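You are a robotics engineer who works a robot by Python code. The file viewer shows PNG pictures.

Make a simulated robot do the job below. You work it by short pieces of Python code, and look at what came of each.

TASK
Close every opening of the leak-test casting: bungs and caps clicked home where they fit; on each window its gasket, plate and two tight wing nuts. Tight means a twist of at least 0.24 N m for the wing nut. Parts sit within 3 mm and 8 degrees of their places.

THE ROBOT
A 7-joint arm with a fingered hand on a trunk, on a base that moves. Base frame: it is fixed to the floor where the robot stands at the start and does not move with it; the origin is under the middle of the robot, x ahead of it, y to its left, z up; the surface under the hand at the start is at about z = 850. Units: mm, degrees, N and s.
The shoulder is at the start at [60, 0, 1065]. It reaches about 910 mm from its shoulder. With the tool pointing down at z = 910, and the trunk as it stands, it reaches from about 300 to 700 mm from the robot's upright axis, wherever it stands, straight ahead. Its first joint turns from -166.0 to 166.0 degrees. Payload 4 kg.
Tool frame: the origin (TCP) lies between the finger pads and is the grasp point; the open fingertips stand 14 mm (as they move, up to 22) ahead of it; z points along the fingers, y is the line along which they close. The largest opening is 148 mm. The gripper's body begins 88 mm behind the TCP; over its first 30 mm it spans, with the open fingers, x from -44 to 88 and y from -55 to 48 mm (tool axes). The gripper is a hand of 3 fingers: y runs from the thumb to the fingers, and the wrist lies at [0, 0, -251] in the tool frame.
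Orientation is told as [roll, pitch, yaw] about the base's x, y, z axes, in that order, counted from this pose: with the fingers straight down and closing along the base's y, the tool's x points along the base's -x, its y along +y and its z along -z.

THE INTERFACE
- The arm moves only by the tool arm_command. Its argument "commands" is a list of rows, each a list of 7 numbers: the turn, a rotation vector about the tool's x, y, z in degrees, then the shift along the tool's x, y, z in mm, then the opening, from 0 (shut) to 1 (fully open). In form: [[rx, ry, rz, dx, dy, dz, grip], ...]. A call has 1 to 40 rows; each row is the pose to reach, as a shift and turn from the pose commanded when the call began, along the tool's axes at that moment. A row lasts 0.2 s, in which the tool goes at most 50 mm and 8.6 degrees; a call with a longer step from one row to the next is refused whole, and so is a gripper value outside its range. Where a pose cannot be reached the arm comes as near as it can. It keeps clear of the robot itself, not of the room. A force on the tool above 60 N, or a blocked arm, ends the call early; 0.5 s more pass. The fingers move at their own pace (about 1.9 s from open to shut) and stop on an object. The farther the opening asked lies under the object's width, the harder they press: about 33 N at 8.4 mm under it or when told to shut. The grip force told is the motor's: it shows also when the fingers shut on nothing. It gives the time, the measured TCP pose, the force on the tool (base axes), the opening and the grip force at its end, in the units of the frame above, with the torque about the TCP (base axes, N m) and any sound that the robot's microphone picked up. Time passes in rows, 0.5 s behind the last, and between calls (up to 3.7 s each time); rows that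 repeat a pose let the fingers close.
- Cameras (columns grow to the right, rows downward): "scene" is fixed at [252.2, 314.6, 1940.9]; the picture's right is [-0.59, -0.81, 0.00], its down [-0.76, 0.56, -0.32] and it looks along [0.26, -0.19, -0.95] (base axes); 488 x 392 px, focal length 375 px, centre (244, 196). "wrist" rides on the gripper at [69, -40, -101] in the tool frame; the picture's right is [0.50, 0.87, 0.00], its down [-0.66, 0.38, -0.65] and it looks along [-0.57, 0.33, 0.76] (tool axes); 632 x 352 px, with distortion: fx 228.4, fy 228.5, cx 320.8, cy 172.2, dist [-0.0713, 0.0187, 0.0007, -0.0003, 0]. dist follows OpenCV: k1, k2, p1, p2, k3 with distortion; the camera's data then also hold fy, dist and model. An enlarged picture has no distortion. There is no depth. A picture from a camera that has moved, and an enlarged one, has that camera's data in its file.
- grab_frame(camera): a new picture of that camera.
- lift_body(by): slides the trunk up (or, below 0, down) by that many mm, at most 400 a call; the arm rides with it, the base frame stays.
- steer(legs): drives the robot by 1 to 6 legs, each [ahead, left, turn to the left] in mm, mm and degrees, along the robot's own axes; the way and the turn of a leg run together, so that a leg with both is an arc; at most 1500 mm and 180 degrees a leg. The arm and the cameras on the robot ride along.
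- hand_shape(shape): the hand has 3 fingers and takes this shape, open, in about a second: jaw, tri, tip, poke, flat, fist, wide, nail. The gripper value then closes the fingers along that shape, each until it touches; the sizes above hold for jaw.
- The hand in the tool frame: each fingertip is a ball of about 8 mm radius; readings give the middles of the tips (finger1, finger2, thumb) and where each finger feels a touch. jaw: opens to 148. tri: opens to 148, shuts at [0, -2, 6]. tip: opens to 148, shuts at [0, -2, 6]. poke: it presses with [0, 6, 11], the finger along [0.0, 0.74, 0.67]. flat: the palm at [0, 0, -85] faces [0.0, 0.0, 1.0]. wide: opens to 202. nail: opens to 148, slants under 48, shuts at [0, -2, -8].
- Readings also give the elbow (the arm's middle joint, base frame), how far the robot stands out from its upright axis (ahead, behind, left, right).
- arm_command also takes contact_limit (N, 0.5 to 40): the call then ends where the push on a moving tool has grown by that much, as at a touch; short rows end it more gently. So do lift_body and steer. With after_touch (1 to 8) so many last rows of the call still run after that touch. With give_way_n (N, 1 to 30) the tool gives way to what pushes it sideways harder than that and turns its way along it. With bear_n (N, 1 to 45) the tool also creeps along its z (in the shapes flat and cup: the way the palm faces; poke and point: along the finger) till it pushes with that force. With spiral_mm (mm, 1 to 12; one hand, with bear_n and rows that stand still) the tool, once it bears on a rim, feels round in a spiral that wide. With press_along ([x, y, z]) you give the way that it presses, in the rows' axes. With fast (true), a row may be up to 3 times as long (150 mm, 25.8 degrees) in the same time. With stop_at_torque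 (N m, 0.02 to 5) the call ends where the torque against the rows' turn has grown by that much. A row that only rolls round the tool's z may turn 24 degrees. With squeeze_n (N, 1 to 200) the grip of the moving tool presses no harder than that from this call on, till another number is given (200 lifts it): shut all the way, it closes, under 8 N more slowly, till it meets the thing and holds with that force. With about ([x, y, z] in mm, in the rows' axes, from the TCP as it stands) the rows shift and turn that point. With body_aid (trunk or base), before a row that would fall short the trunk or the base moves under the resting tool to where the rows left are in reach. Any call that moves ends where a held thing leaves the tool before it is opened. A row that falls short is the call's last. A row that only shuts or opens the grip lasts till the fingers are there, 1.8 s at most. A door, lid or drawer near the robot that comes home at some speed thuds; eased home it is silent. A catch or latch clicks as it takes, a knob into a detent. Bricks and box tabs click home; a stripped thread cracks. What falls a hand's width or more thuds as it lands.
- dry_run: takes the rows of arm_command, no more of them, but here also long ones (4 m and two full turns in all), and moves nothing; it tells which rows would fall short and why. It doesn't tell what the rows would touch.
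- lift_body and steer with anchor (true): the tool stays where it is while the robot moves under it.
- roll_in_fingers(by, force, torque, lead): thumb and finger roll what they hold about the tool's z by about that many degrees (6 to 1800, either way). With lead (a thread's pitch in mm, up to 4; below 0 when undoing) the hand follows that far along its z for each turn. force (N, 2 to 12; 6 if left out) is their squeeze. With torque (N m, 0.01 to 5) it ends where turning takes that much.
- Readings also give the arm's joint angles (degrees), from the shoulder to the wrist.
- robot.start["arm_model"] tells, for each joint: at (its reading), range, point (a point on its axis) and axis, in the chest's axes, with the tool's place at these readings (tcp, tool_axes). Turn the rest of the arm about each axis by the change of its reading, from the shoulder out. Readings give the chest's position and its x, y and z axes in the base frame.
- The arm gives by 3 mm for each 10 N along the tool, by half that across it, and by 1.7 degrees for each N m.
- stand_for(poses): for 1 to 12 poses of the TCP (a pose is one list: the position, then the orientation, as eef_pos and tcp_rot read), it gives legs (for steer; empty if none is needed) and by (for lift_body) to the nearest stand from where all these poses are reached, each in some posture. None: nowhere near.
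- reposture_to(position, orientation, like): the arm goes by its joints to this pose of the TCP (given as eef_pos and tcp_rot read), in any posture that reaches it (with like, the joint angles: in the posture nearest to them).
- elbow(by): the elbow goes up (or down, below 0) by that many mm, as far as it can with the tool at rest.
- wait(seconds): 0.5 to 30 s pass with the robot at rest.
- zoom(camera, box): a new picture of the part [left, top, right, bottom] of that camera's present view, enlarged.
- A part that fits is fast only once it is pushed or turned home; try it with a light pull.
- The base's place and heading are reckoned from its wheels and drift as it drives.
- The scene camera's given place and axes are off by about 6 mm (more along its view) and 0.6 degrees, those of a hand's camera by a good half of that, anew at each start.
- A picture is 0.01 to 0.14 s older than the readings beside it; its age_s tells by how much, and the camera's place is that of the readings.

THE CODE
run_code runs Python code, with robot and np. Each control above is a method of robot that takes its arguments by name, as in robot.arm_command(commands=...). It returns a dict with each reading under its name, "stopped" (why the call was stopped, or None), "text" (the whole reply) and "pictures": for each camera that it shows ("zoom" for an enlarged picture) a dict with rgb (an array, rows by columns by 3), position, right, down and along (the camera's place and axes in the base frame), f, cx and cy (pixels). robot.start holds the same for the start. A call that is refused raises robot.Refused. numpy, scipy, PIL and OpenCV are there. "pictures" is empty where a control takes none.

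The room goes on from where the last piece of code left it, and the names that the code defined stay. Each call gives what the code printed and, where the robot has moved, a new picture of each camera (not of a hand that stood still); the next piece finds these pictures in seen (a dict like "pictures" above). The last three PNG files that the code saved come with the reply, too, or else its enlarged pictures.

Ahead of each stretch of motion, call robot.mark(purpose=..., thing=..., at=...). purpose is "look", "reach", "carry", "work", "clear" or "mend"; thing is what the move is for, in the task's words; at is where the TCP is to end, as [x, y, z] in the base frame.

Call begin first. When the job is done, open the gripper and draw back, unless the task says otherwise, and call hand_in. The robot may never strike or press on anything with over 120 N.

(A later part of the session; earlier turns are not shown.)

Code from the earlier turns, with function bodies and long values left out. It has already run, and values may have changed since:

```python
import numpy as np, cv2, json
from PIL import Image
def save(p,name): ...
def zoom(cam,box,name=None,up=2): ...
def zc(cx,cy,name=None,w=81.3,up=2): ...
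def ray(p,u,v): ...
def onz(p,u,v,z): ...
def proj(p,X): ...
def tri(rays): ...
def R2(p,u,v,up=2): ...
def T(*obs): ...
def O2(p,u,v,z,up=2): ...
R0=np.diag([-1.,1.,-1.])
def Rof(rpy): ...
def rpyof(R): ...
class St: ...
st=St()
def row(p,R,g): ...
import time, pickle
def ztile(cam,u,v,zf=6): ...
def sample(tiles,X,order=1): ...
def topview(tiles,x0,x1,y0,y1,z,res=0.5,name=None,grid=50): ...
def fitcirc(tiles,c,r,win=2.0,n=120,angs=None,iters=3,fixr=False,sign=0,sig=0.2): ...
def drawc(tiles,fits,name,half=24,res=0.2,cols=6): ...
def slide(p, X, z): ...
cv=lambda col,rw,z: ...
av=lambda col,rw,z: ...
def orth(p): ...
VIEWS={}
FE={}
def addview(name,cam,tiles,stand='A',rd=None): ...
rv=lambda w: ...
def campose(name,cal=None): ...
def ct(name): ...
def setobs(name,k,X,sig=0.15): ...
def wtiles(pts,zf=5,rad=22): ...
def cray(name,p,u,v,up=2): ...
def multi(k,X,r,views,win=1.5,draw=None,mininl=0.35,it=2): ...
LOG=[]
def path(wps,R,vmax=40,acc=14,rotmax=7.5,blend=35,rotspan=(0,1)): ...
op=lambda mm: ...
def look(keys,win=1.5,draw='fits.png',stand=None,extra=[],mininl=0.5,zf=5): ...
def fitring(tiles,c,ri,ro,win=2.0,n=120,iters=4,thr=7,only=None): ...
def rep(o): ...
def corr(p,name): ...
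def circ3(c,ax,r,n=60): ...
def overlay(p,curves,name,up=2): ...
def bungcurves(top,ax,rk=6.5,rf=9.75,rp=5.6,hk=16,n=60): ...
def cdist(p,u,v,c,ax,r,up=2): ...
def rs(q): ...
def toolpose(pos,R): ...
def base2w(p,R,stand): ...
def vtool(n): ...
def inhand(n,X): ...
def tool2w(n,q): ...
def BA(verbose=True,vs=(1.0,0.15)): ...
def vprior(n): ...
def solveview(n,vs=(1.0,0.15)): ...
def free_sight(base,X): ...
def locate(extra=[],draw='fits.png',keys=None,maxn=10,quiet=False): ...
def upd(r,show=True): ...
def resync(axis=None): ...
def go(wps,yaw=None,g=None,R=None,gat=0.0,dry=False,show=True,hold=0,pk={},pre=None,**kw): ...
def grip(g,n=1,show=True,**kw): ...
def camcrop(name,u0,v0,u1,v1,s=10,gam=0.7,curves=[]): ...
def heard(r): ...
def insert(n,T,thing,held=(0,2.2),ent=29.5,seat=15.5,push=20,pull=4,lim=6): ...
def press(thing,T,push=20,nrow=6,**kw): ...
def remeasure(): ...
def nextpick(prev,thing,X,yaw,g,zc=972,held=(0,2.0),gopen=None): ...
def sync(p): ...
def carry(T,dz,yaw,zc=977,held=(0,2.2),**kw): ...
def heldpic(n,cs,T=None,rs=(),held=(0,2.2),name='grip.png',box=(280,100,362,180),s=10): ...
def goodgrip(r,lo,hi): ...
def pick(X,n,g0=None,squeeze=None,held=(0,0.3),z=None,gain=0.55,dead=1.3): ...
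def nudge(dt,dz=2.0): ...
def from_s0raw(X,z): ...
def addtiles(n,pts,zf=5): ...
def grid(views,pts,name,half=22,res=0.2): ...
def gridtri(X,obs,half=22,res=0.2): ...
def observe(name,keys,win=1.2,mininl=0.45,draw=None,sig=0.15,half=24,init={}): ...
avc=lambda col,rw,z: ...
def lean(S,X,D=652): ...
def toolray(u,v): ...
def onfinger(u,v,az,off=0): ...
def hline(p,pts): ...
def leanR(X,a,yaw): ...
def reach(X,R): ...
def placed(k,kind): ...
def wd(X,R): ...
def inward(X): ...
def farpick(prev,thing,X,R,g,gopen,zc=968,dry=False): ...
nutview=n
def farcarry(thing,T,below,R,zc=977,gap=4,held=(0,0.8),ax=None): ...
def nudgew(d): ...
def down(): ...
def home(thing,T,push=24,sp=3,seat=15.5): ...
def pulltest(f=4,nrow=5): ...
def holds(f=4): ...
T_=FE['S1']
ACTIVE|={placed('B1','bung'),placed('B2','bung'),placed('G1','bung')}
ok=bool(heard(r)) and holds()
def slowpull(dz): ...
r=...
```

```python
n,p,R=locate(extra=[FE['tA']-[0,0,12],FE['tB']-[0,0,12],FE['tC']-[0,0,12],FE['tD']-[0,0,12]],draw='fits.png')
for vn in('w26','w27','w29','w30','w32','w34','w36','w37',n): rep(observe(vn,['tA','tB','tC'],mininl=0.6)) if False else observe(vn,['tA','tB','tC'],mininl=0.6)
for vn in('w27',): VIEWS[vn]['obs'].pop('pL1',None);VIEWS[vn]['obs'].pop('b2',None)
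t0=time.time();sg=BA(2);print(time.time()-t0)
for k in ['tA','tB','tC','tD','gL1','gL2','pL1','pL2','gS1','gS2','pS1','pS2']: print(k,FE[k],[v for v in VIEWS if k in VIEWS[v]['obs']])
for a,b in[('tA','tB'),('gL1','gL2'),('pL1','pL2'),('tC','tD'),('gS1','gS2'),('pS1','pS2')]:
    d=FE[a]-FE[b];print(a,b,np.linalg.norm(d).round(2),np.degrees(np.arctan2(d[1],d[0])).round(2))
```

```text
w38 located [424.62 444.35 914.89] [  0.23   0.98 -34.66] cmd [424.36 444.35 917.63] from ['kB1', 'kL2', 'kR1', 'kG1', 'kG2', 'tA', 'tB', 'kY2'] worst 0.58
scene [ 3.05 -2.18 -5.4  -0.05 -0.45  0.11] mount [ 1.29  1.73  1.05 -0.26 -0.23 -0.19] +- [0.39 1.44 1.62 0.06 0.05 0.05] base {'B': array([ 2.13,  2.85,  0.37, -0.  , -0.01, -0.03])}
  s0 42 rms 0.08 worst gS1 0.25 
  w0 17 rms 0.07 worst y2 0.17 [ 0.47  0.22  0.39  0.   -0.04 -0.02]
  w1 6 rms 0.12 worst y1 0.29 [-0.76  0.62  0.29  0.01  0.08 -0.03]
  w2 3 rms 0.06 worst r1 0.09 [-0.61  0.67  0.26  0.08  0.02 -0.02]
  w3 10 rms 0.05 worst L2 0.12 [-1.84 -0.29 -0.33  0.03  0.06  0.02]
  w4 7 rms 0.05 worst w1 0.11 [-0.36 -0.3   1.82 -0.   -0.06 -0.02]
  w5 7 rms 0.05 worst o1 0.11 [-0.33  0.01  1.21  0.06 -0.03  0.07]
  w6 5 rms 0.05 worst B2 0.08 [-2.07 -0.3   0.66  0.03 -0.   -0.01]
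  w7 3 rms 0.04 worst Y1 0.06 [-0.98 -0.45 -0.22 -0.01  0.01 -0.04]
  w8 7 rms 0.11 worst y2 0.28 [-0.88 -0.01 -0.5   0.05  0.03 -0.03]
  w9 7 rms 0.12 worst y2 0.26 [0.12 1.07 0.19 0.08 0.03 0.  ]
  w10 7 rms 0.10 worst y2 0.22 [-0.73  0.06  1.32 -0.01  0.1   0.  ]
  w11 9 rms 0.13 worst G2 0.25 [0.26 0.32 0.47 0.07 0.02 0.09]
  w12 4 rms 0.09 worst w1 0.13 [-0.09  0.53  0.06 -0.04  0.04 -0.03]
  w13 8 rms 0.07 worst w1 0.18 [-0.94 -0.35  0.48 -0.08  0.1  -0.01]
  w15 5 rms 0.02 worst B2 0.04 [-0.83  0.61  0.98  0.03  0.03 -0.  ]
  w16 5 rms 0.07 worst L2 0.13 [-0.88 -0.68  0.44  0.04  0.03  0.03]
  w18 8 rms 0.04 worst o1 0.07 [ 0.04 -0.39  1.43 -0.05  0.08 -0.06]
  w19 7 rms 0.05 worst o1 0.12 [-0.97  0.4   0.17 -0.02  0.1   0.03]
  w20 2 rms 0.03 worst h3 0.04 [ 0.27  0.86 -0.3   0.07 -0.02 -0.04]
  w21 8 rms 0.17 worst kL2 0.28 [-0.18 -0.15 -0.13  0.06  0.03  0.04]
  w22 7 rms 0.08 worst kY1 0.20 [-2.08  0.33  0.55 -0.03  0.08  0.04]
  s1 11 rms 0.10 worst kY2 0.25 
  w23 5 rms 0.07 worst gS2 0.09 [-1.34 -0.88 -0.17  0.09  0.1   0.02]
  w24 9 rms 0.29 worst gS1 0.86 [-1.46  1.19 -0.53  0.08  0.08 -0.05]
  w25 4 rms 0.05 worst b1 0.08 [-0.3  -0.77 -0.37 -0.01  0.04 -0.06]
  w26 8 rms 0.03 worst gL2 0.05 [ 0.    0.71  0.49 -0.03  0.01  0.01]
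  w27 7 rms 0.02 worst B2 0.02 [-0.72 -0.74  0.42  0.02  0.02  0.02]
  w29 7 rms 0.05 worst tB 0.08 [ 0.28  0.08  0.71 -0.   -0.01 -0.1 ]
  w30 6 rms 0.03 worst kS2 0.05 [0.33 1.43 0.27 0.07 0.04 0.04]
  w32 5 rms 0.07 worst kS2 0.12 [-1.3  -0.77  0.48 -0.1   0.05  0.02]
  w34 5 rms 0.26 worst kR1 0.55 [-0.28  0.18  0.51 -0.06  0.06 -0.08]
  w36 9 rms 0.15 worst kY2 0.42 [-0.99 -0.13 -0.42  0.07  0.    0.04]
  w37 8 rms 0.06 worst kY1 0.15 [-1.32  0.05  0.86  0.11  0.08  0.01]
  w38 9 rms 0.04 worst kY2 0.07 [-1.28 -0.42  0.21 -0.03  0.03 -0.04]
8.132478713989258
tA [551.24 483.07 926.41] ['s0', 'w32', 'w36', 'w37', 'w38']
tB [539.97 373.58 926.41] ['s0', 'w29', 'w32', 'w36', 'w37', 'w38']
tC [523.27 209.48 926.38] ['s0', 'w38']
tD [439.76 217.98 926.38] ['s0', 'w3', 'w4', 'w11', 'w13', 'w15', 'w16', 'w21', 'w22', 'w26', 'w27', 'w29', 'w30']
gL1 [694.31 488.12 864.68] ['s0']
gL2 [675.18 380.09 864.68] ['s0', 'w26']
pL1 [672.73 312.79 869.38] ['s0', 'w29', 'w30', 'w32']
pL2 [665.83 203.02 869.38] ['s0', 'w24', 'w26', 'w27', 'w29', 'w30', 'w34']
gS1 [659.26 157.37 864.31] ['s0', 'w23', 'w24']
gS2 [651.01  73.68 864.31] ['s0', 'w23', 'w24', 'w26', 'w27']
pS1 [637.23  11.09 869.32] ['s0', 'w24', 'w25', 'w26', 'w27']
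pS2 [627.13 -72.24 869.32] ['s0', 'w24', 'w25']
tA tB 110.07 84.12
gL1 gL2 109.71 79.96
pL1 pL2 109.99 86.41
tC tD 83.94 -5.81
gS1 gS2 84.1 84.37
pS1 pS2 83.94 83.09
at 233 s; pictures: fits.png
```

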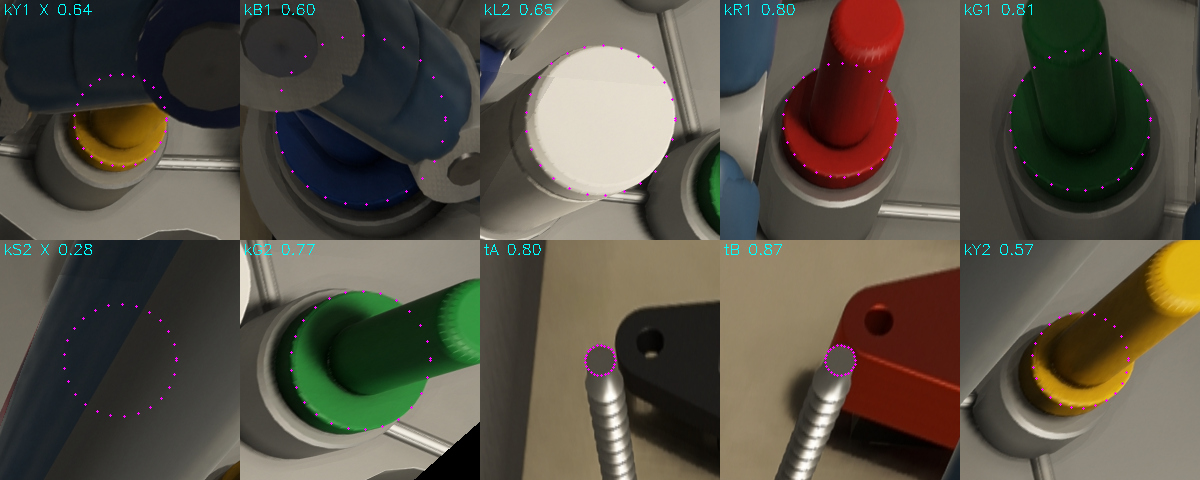

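```python
def sideview(vn,X,z0,z1,half=12,res=0.06,toward=0,az=None):
    tl=ct(vn);o=tl[0]['position'];d=np.array(X,float)-o;d[2]=0;d/=np.linalg.norm(d)
    u=np.array([-d[1],d[0],0]) if az is None else np.array([np.cos(np.radians(az)),np.sin(np.radians(az)),0])
    ss=np.arange(half,-half,-res);zz=np.arange(z1,z0,-res);S_,Z_=np.meshgrid(ss,zz)
    Pp=np.array([X[0],X[1],0])-toward*d+S_.ravel()[:,None]*u+Z_.ravel()[:,None]*np.array([0,0,1.])
    im=(255*(sample(tl,Pp)[0].reshape(*S_.shape,3).clip(0,255)/255)**0.8).astype(np.uint8).copy()
    for z in np.arange(np.ceil(z0/2)*2,z1,2):
        r_=int(round((z1-z)/res));cv2.line(im,(0,r_),(10,r_),(0,255,255),1);cv2.putText(im,str(int(z)),(12,r_+4),0,0.38,(0,255,255),1)
    return im
ims=[sideview(n,FE['tB'],888,932,toward=4),sideview(n,FE['tD'],888,932,toward=4),sideview('w30',FE['tD'],888,932,toward=4),sideview('w29',FE['tB'],888,932,toward=4)]
Image.fromarray(np.hstack(ims)).save('side.png')
topview(ct('s0'),600,730,-100,520,866,0.45,'flat.png',grid=20);
grid([nutview],{'nD':FE['nD']+[0,0,2]},'a.png',half=26,res=0.08)
```

```text
at 233 s; pictures: side.png, flat.png, a.png
```

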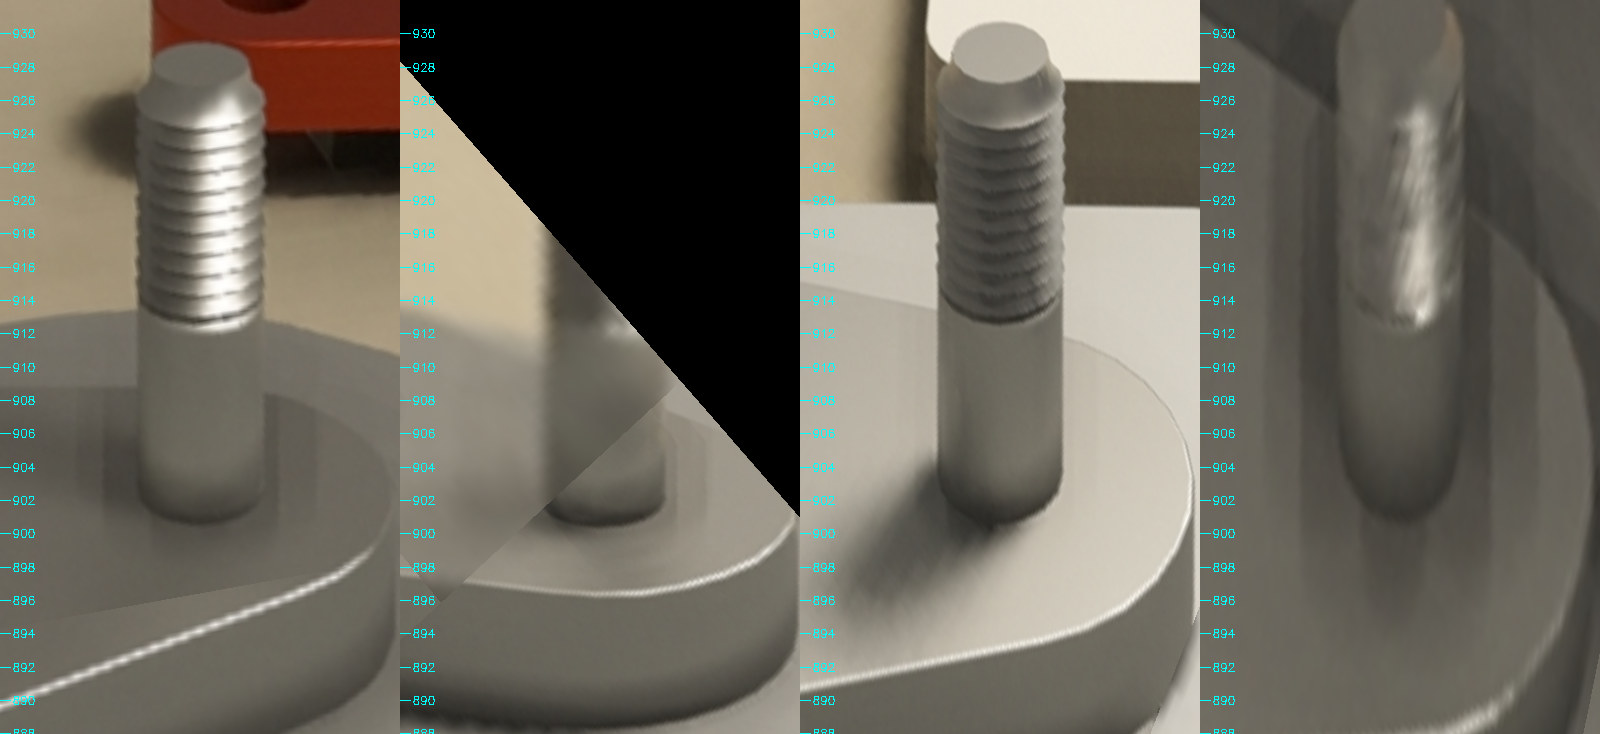

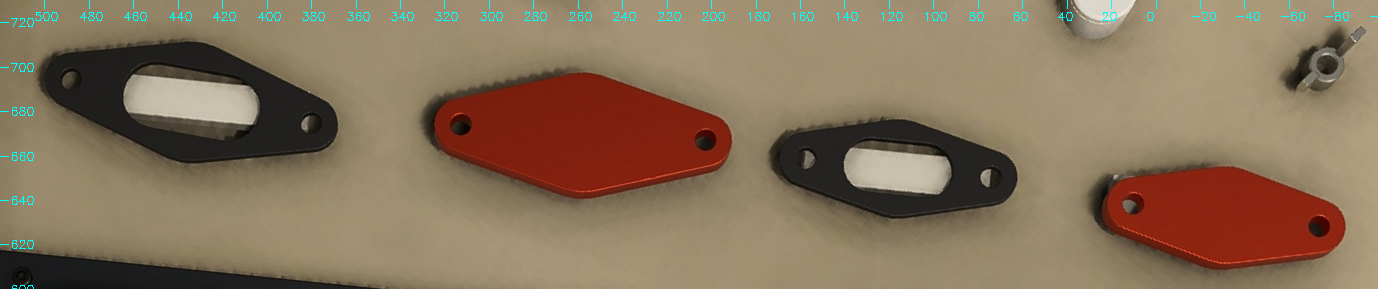

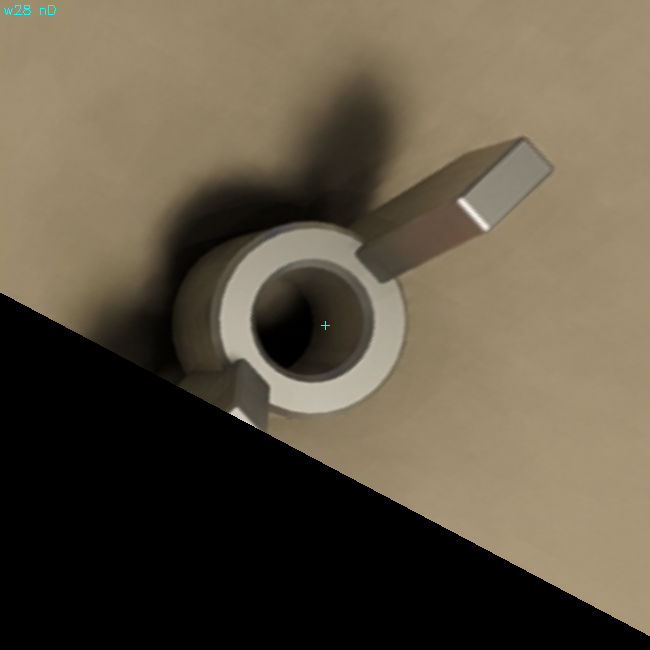

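```python
def flatpose(k,c,z,flip=False):
    a,b=FE[k+'1'],FE[k+'2'];C=(a+b)/2;az=np.degrees(np.arctan2(*(a-b)[1::-1]));yaw=az-180
    Q=C-Rof([0,0,yaw])@np.array([0,c,0]);Q[2]=z;return Q,yaw
st.p[:2]=(st.p[:2]+p[:2])/2;st.R=Rof([0.15,1.0,-34.7])
ACTIVE-={'kY2','kY1','kR1'};ACTIVE|={'gL1','gL2','kR2'};ACTIVE-={'gL1','gL2'}
Q,yaw=flatpose('gL',-5.1,868.9);print(Q,yaw)
wps=[[st.p[0],st.p[1],968],[Q[0],Q[1],962],Q];pk=dict(blend=42,rotspan=(0.1,0.85))
print(go(wps,yaw=yaw,g=op(80),dry=True,pk=pk))
robot.mark(purpose='clear',thing='orange cap',at=[float(st.p[0]),float(st.p[1]),968]);grip(op(34),show=False)
robot.mark(purpose='reach',thing='large gasket',at=[float(v) for v in Q])
r=go(wps,yaw=yaw,g=op(80),gat=0.2,pk=pk)
n,p,R=locate(extra=[FE['gL1'],FE['gL2'],(FE['gL1']+FE['gL2'])/2],draw='fits.png')
o=observe(n,['gL1','gL2'],win=2,draw='a.png');rep(o)
for k in('gL1','gL2'): print(k,inhand(n,FE[k]))
```

```text
[689.77 433.22 868.9 ] -100.04469577340576
('every row is in reach\nfingertips at the last pose, as now bent (base frame): [[700.0, 443.0, 863.0], [691.0, 420.0, 864.0], [673.0, 433.0, 864.0]]', 15)
t 237.9 read [692.1  432.86 867.91] [   0.01    0.1  -100.13] F [ 0.4 -1.2 -0.4] [0.4, -1.2, -0.4] T [0.01, -0.03, -0.03] open 79.4 gf 0.0 | stopped: 
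w39 located [692.53 432.37 867.2 ] [   0.05    0.04 -100.14] cmd [689.77 433.22 868.9 ] from ['pL1', 'pL2', 'tC'] worst 0.08
   gL1 X 0.99 [0.49 0.65] 0 4.21
   gL2 0.96 [0.21 0.38] 0 4.8
gL1 [55.19 -8.06  2.55]
gL2 [-54.52  -7.88   2.47]
at 238 s; pictures: scene, wrist, fits.png, a.png
```

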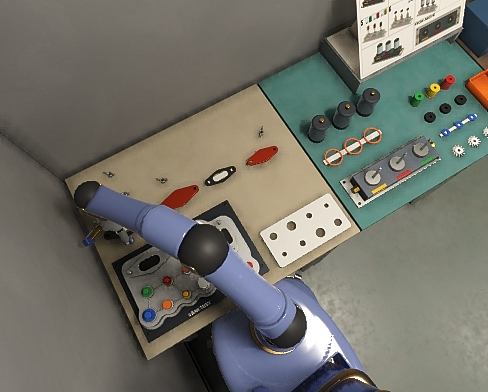

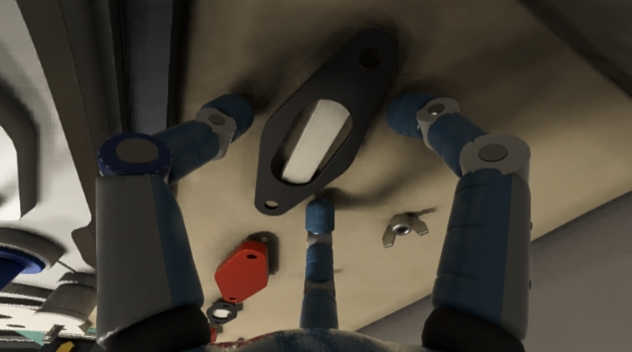

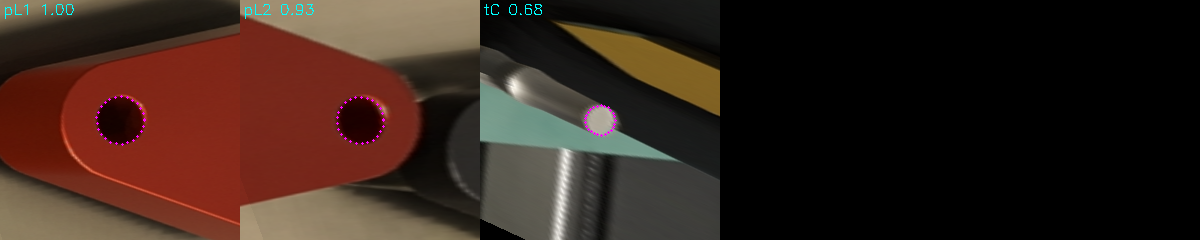

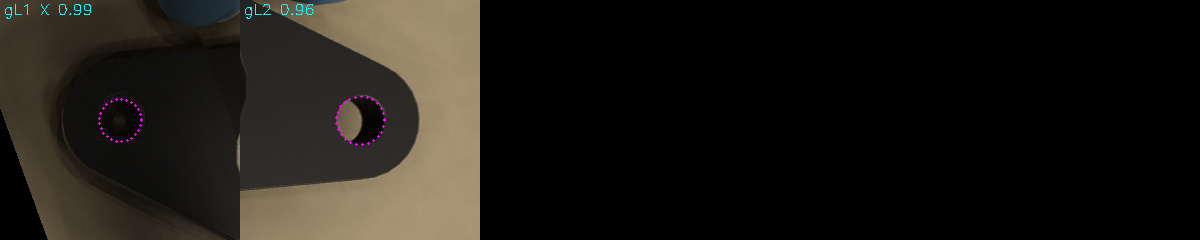

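```python
C=(FE['gL1']+FE['gL2'])/2+[0.3,0.4,0]
r=pick(C,n,op(74),squeeze=12,held=(0,-5.1),z=868.6,gain=0.65)
print(r['fingertips'])
def flatinhand(n,sp,zt,c=-5.1,draw='a.png',r0=4.7,x0=0):
    tl=ct(n);H=[];o={}
    for s in(1,-1):
        best=None
        for dx,dy in[(0,0),(2,0),(-2,0),(0,2),(0,-2)]:
            f=fitcirc(tl,tool2w(n,[x0+s*sp/2+dx,c+dy,zt]),r0,win=1.6,iters=3)
            if f and 3.9<f['r']<5.3 and (best is None or f['inl']>best['inl']): best=f
            if best and best['inl']>0.85: break
        o['%d %.2f'%(s,best['inl'] if best else 0)]=best;H.append(best)
    if draw: drawc(tl,o,draw,half=16,res=0.1,cols=2)
    if any(h is None for h in H): print('hole not found');return None
    cam=tl[0]['position'];k=sp/np.linalg.norm(H[0]['c']-H[1]['c']);Hs=[cam+(h['c']-cam)*k for h in H]
    print('holes in hand',[inhand(n,h) for h in Hs],'raw',[inhand(n,h['c']) for h in H],'r',[round(h['r'],2) for h in H])
    return Hs
n,p,R=locate(extra=[FE['gL1'],FE['gL2'],C],draw=None)
Hs=flatinhand(n,110,3.5)
```

```text
t 239.5 read [690.6  434.06 868.01] [   0.01    0.1  -100.23] F [-0.3 -0.5  0. ] [-0.3, -0.5, 0.0] T [0.03, 0.04, 0.0] open 57.1 gf 12.2 | stopped: 
    {'touch': [[25.9, 13.0, 4.9], [-24.5, 14.8, 3.4], [-1.3, -33.5, 6.6]]}
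[[26.7, 17.7, 5.1], [-24.9, 18.2, 3.7], [0.0, -37.9, 5.6]]
w40 located [689.68 434.54 867.69] [   0.04    0.03 -100.23] cmd [689.41 433.64 869.05] from ['pL1', 'pL2', 'tC'] worst 0.14
holes in hand [array([53.68, -7.7 ,  1.87]), array([-56.3 ,  -5.73,   1.87])] raw [array([53.45, -7.22,  3.5 ]), array([-58.26,  -5.23,   3.5 ])] r [np.float64(4.31), np.float64(4.9)]
at 239 s; pictures: scene, wrist, a.png
```

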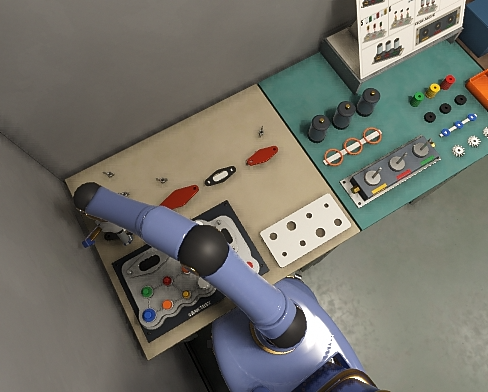

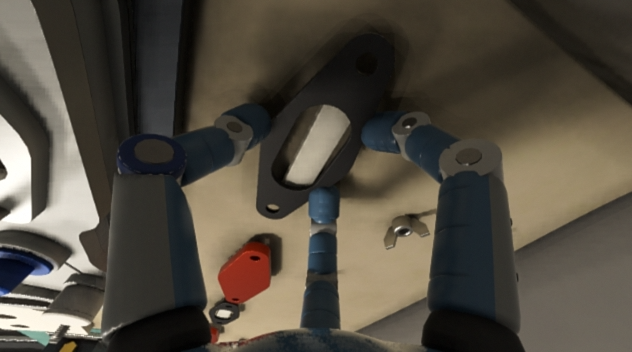

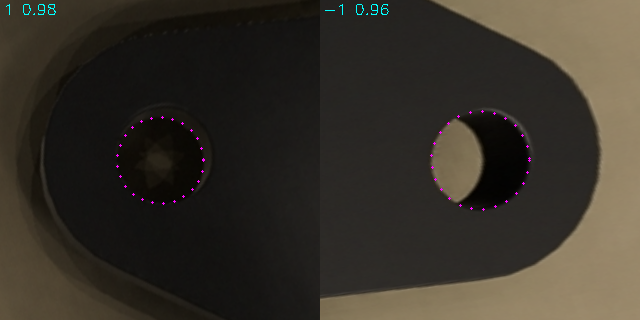

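```python
def fitpose(h,studs,z):
    """tool pose (upright) that puts the in-hand holes over the studs"""
    h=[np.array(x,float) for x in h];a=np.degrees(np.arctan2(*(studs[0]-studs[1])[1::-1]))
    d=R0@(h[0]-h[1]);yaw=a-np.degrees(np.arctan2(d[1],d[0]))
    while yaw>60: yaw-=360
    while yaw<-300: yaw+=360
    Q=(studs[0]+studs[1])/2-Rof([0,0,yaw])@((h[0]+h[1])/2);Q[2]=z;return Q,yaw
ST=[FE['tA'],FE['tB']]
Q,yaw=fitpose([[53.6,-7.4,2.5],[-56.4,-5.6,2.5]],ST,937);print(Q,yaw)
robot.mark(purpose='carry',thing='large gasket',at=[float(Q[0]),float(Q[1]),907])
r=go([[st.p[0],st.p[1],955],[Q[0],Q[1],955],Q],yaw=yaw,pk=dict(blend=30,vmax=32,acc=10,rotspan=(0.2,0.9)))
ACTIVE|={'kR1','kY2'}
n,p,R=locate(extra=[ST[0]+[0,0,5],ST[1]+[0,0,5]],draw='fits.png',keys=ACTIVE-{'tA','tB'})
Hs=flatinhand(n,110,2.5,c=-6.5,x0=-1.3)
for h,s in zip(Hs,ST): print('hole - stud',h-s)
grid([n],{'tA':ST[0],'tB':ST[1]},'b.png',half=16,res=0.1)
```

```text
[552.23 428.94 937.  ] -96.81647205611671
t 240.8 read [685.69 435.37 921.41] [  0.21   0.2  -99.73] F [-0.2  1.   0.2] [-0.2, 1.0, 0.2] T [0.0, -0.02, 0.0] open 30.6 gf 0.0 | stopped: stopped in row 5: the held thing left the tool; the commanded pose is now the measured one
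w41 located [686.09 434.71 920.75] [  0.27   0.18 -99.65] cmd [552.23 428.94 921.36] from ['pL1', 'pL2', 'tC', 'kB2'] worst 0.15
holes in hand [array([52.98, -9.85,  1.51]), array([-56.99,  -7.3 ,   1.51])] raw [array([52.83, -9.58,  2.49]), array([-58.19,  -7.01,   2.49])] r [np.float64(4.92), np.float64(4.6)]
hole - stud [134.02   5.52  -7.04]
hole - stud [129.37   6.17  -7.39]
at 242 s; pictures: scene, wrist, fits.png, a.png, b.png
```

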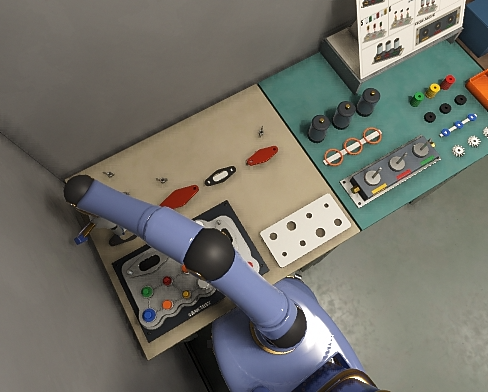

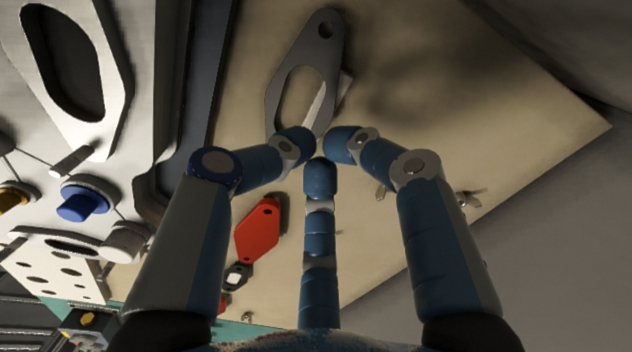

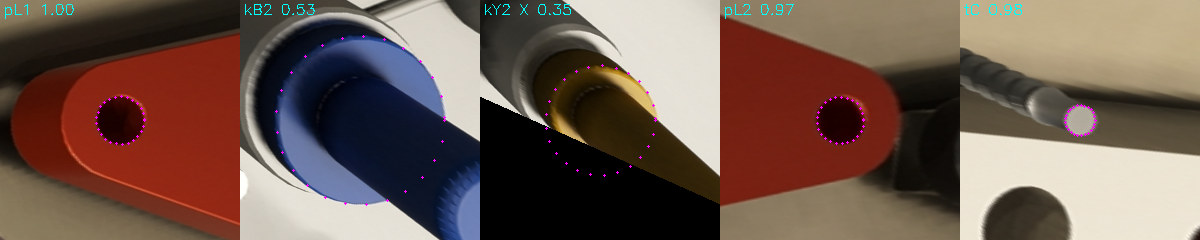

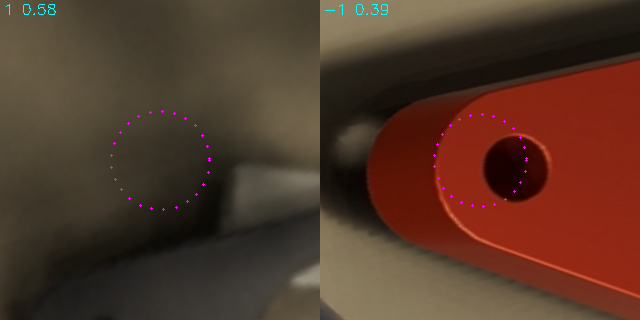

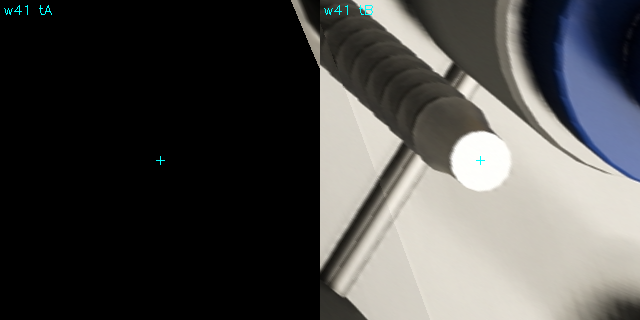

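```python
print(LOG[-1]['text'])
addtiles(n,[[670,490,860],[665,440,860],[660,390,860]],3.5)
zoom('wrist',[230,0,400,160],'a.png')
zc(126,232,'b.png')
topview(ct(n),620,740,360,520,860,0.2,'c.png',grid=10);
```

```text
t: 240.8
eef_pos: [683.5, 432.6, 921.0]
tcp_rot: [0.2, 0.2, -99.7]
wrist_force: [-0.2, 1.0, 0.2]
torque: [0.0, -0.02, 0.0]
opening: 30.6
gripper_force: 0.0
shape: tip
fingertips: [[17.9, 10.0, 5.8], [-18.6, 10.0, 4.9], [0.7, -23.8, 5.8]]
joint angles: [-15.2, 30.5, 11.7, 77.9, -6.2, 71.9, 36.7]
elbow: [395.2, 291.3, 1235.1]
joints allow a turn about the tool's z of: [150.0, -240.0]
trunk travel left (down, up): [-400.0, 190.0]
robot x, y, heading: [146.3, 226.7, -0.1]
stands out: [589.0, 339.0, 328.0, 328.0]
chest position: [144.3, 231.2, 964.2]
chest axes: [[1.0, -0.0039, 0.0004], [0.0039, 1.0, 0.0001], [-0.0004, -0.0001, 1.0]]
stopped in row 5: the held thing left the tool; the commanded pose is now the measured one
at 242 s; pictures: a.png, b.png, c.png
```

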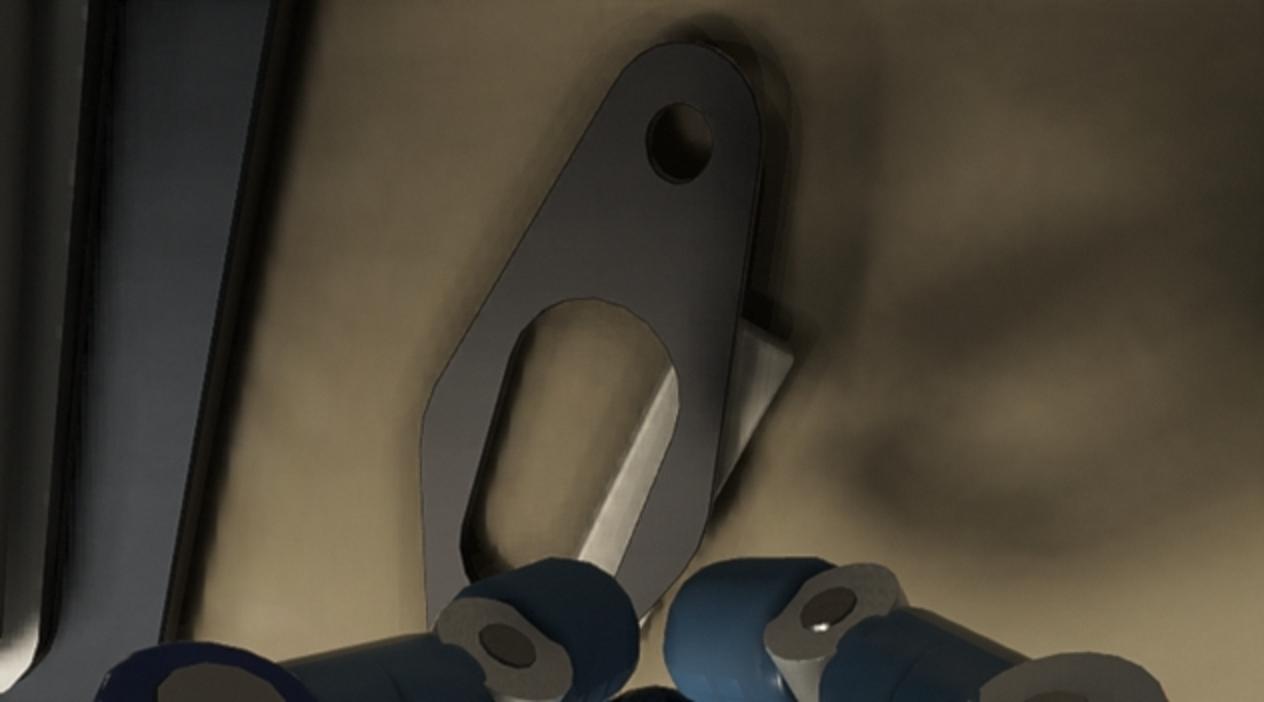

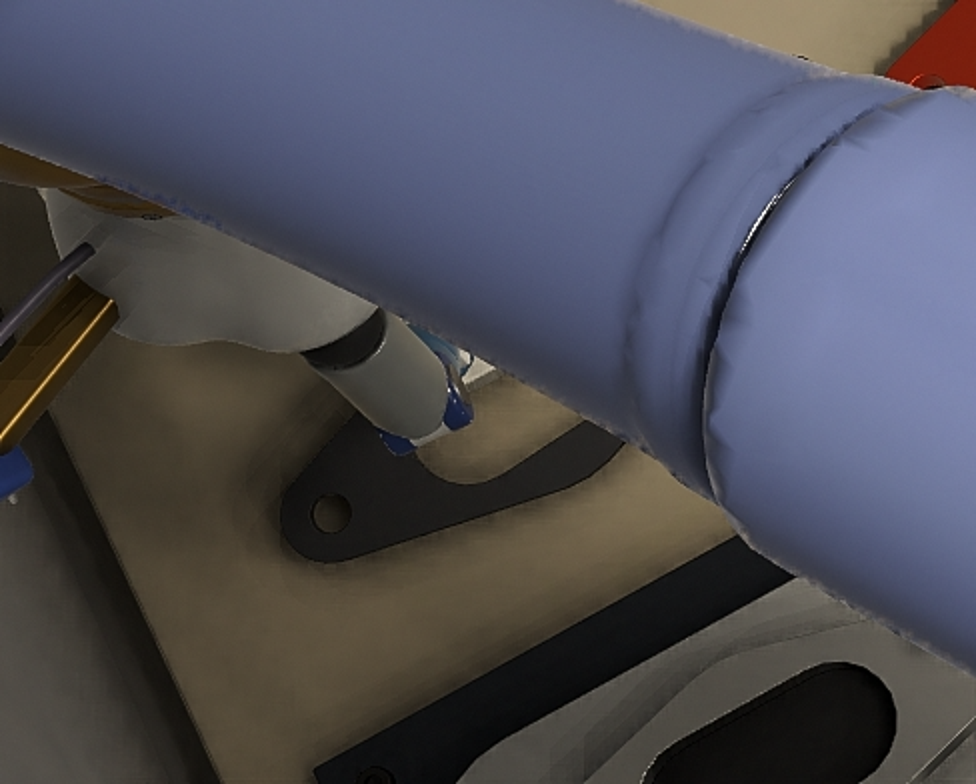

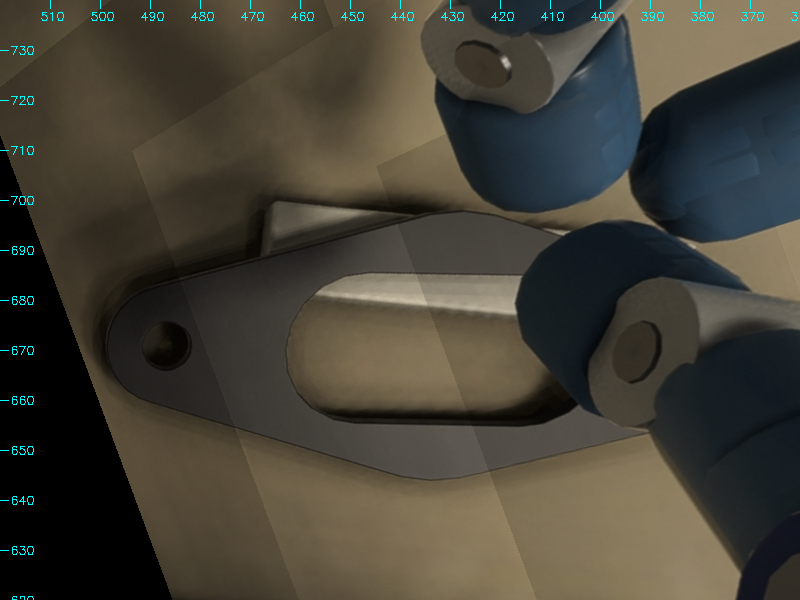

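```python
st.p=p.copy();st.R=R.copy()
robot.mark(purpose='mend',thing='large gasket',at=[685,431,867])
r=go([[685,431,905],[685,431,872]],yaw=-92,g=op(90),pk=dict(vmax=10,acc=8,blend=8))
r=go([[685,431,863]],contact_limit=2.5,pk=dict(vmax=1.5,acc=1.5))
n,p,R=locate(extra=[[671,487,860],[660,431,858],[671,378,860]],draw=None)
print(r['fingertips'])
topview(ct(n),620,740,360,520,858,0.2,'c.png',grid=10);
```

```text
t 243.4 read [684.6  430.97 873.61] [ -0.09  -0.   -91.93] F [-0.2  0.4 -0.7] [-0.2, 0.4, -0.7] T [0.01, -0.01, -0.02] open 90.4 gf 0.2 | stopped: 
t 245.6 read [684.8  430.27 865.41] [  0.01  -0.1  -91.93] F [0.9 0.1 1.4] [0.9, 0.1, 1.4] T [0.01, -0.01, -0.02] open 90.5 gf 0.0 | stopped: stopped in row 7: the force on the tool changed by as much as was asked; the commanded pose now lies on the ro
    {'touch': [None, [-47.1, 26.3, 15.1], None]}
w42 located [684.72 430.56 864.9 ] [  0.07  -0.09 -91.91] cmd [685.   431.   865.06] from ['pL1', 'pL2'] worst 0.02
[[45.5, 27.4, 6.1], [-45.9, 25.5, 6.4], [0.1, -52.9, 5.3]]
at 246 s; pictures: scene, wrist, c.png
```

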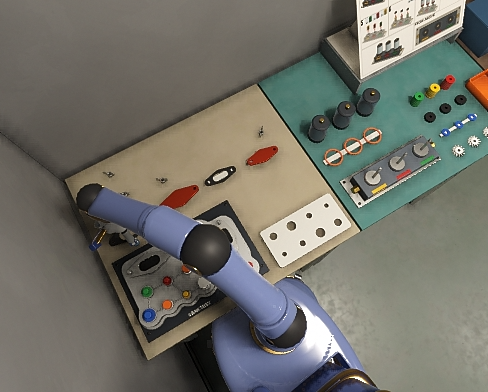

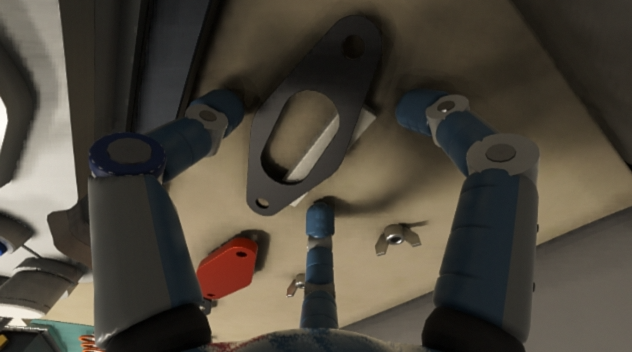

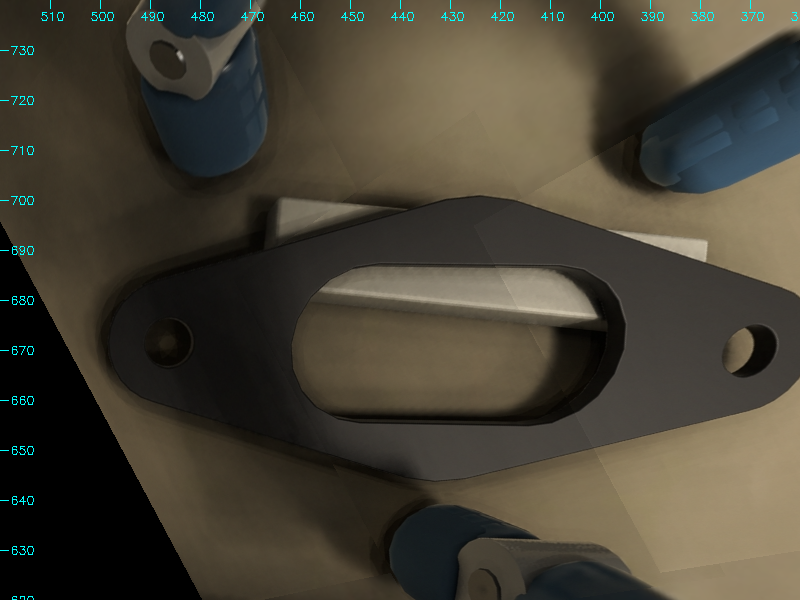

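```python
st.p=np.array([684.8,430.5,865.1])
r=go([[686,430.6,866.2],[705.5,430.6,866.2]],pk=dict(vmax=4,acc=2.5,blend=1),contact_limit=8)
n,p,R=locate(extra=[[685,487,864],[675,431,862],[685,378,864]],draw=None)
topview(ct(n),620,740,360,520,862,0.2,'c.png',grid=10);
r=go([[692.5,430.6,866.2]],pk=dict(vmax=6,acc=4))
n,p,R=locate(extra=[[685,487,864],[675,431,862],[685,378,864]],draw=None)
topview(ct(n),620,740,360,520,864.6,0.2,'d.png',grid=10);
```

```text
t 247.3 read [705.1  430.96 866.11] [ -0.09  -0.1  -91.93] F [-0.5 -0.2  0.4] [-0.5, -0.2, 0.4] T [0.0, 0.06, 0.03] open 91.0 gf 0.0 | stopped: 
    {'touch': [None, None, [0.5, -48.9, 11.2]]}
w43 located [705.64 430.32 865.71] [ -0.07  -0.05 -91.94] cmd [705.5 430.6 866.2] from ['pL1'] worst 0.02
t 248.5 read [693.7  430.76 867.01] [  0.11  -0.1  -91.93] F [-0.5  0.6 -0.3] [-0.5, 0.6, -0.3] T [-0.02, 0.0, -0.01] open 91.0 gf 0.0 | stopped: 
w44 located [692.99 431.28 865.91] [  0.11  -0.04 -92.  ] cmd [692.5 430.6 866.2] from ['pL1', 'pL2'] worst 0.05
at 248 s; pictures: scene, wrist, c.png, d.png
```

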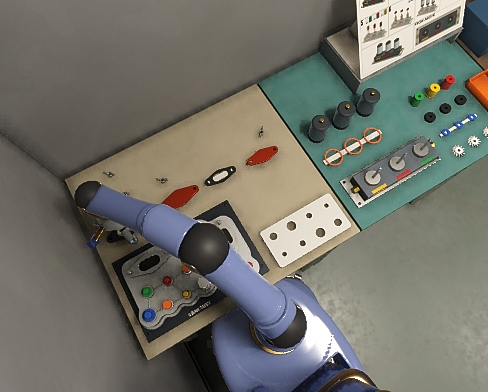

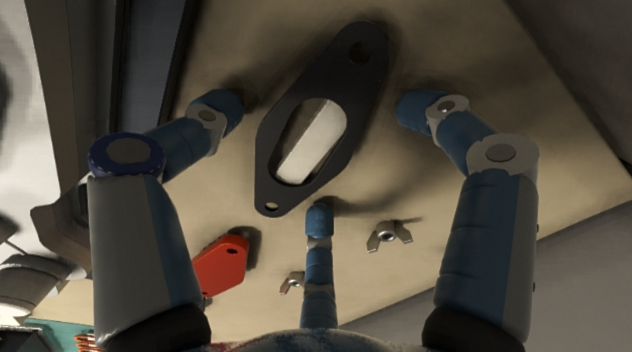

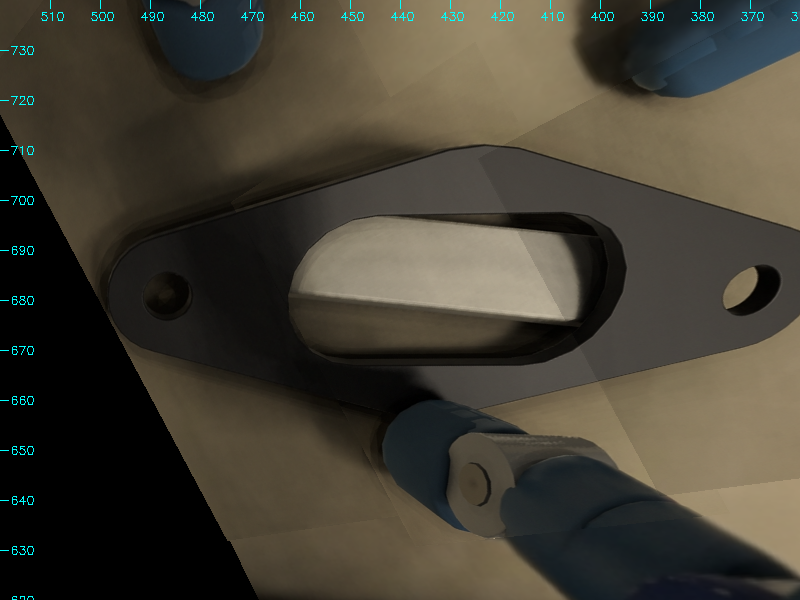

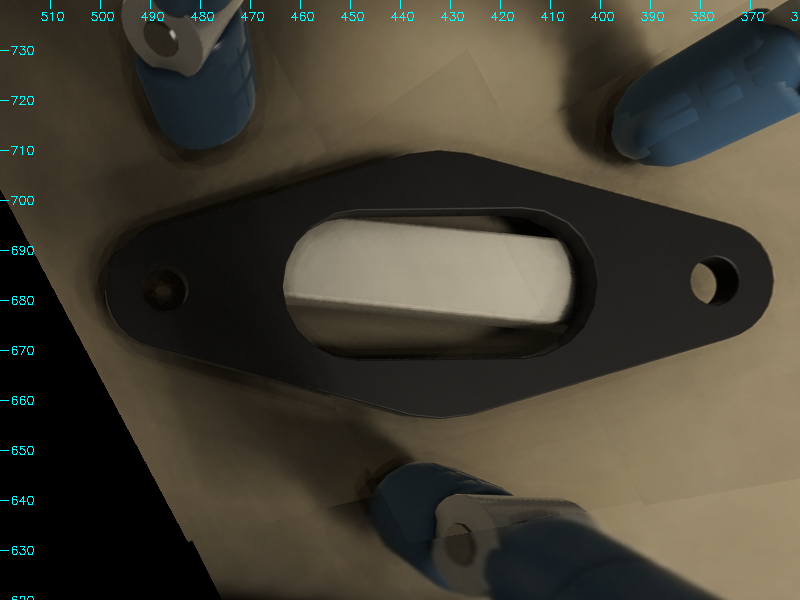

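```python
st.p=(st.p+p)/2
r=go([[689.2,432.0,865.8]],yaw=-89,g=op(72),pk=dict(vmax=6,acc=4))
r=grip(op(56),squeeze_n=6);print(r['fingertips'])
n,p,R=locate(extra=[[683,487,864],[683,431,862],[683,378,864]],draw=None)
Hs=flatinhand(n,110,1.0,c=-6.5)
zoom('wrist',[205,70,425,230],'b.png')
```

```text
t 249.3 read [687.2  432.67 866.41] [  0.21  -0.   -89.23] F [-0.3  0.7 -0.1] [-0.3, 0.7, -0.1] T [-0.01, -0.04, 0.05] open 74.3 gf 8.2 | stopped: 
t 250.4 read [687.1  432.67 866.01] [  0.21  -0.   -89.23] F [ 0.18 -0.05 -0.11] [-0.5, -0.6, -0.3] T [0.02, -0.02, -0.02] open 60.3 gf 5.6 | stopped: 
    {'touch': [[29.4, 13.5, 5.8], [-28.5, 12.7, 5.1], [-0.2, -34.0, 6.5]]}
[[29.2, 19.5, 5.6], [-30.2, 19.8, 5.5], [-0.2, -39.8, 5.7]]
w45 located [688.29 432.09 865.06] [  0.14  -0.03 -89.19] cmd [689.2 432.  865.8] from ['pL1'] worst 0.00
holes in hand [array([55.02, -6.81,  0.08]), array([-54.98,  -7.29,   0.08])] raw [array([54.9 , -6.53,  1.  ]), array([-56.09,  -7.02,   1.  ])] r [np.float64(4.19), np.float64(4.84)]
at 250 s; pictures: scene, wrist, a.png, b.png
```

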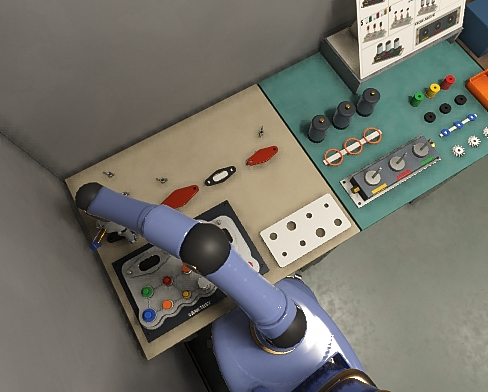

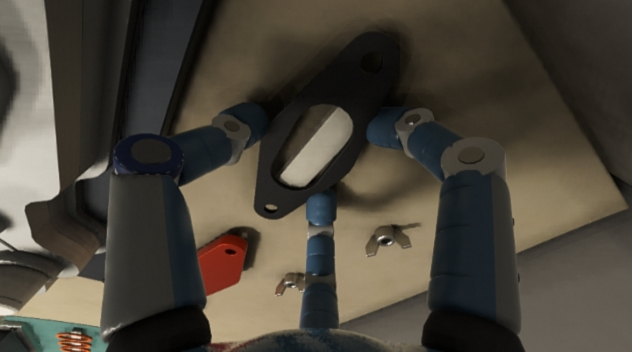

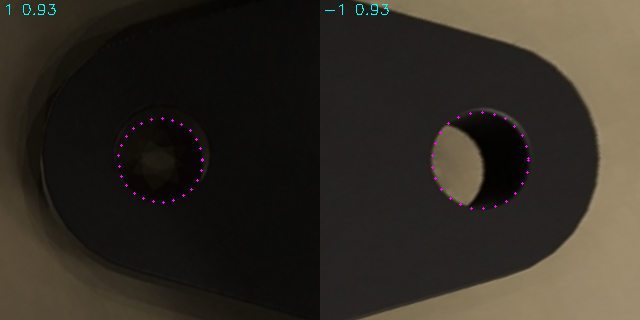

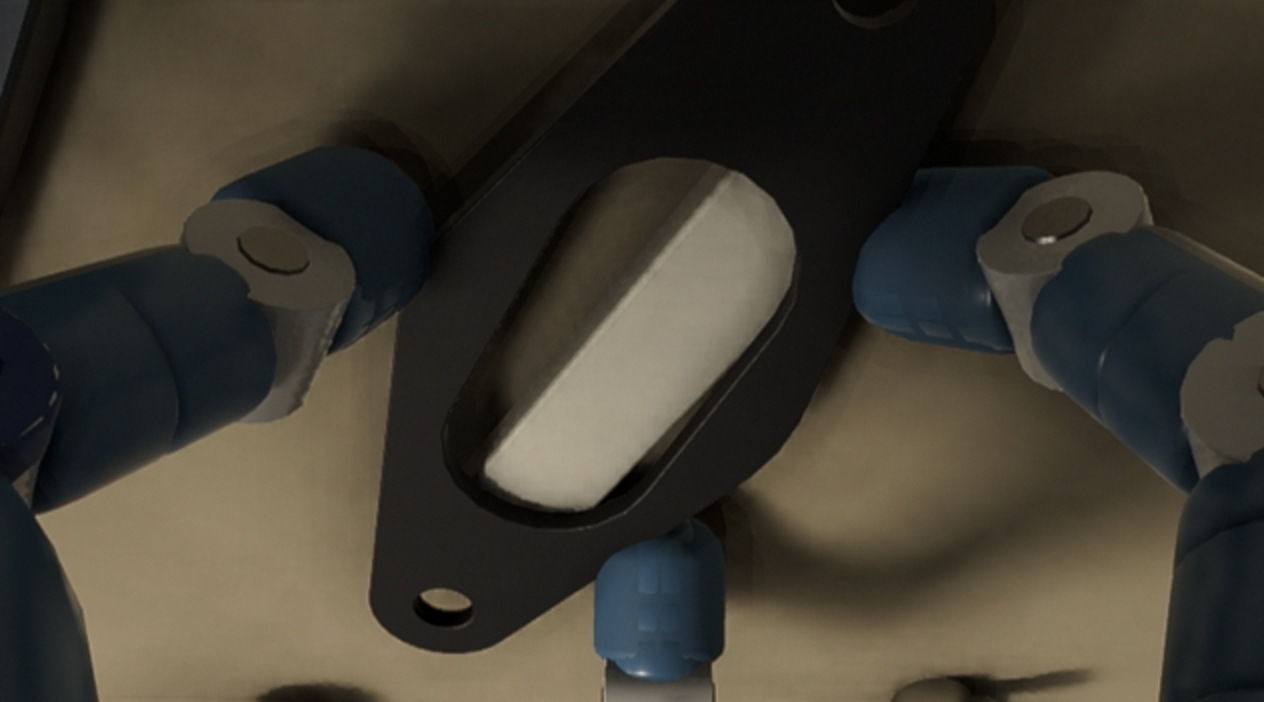

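```python
st.p=(st.p+p)/2
Q,yaw=fitpose([[54.8,-6.7,0.5],[-55.2,-7.2,0.5]],ST,934.5);print(Q,yaw)
robot.mark(purpose='carry',thing='large gasket',at=[float(Q[0]),float(Q[1]),905])
r=go([[st.p[0],st.p[1],946],[Q[0],Q[1],946],Q],yaw=yaw,pk=dict(blend=22,vmax=18,acc=4,rotspan=(0.2,0.9)))
if not r['stopped']:
    n,p,R=locate(extra=[ST[0]+[0,0,5],ST[1]+[0,0,5]],draw='fits.png',keys=ACTIVE-{'tA','tB','kY2'})
    Hs=flatinhand(n,110,0.5,c=-6.9,x0=0)
    for h,s in zip(Hs,ST): print('hole - stud',h-s)
    grid([n],{'tA':ST[0],'tB':ST[1]},'b.png',half=16,res=0.1)
```

```text
[552.54 427.84 934.5 ] -95.618554857431
t 254.1 read [553.58 427.03 934.58] [  0.01   0.1  -95.83] F [-0.4  0.   0.3] [-0.4, 0.0, 0.3] T [0.03, 0.01, 0.01] open 59.4 gf 6.1 | stopped: 
    {'touch': [[28.7, 10.8, 6.1], [-29.0, 10.8, 6.4], [0.3, -34.9, 6.0]]}
w46 located [553.92 427.27 934.39] [  0.08   0.09 -95.75] cmd [552.54 427.84 934.5 ] from ['kR1', 'kB2', 'kL2', 'pL1', 'tC'] worst 0.16
holes in hand [array([54.87, -8.15,  0.69]), array([-55.13,  -8.38,   0.69])] raw [array([54.9 , -8.21,  0.5 ]), array([-54.89,  -8.43,   0.5 ])] r [np.float64(4.26), np.float64(4.81)]
hole - stud [ 0.07 -0.38  7.37]
hole - stud [ 0.1  -0.31  7.19]
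at 254 s; pictures: scene, wrist, fits.png, a.png, b.png
```

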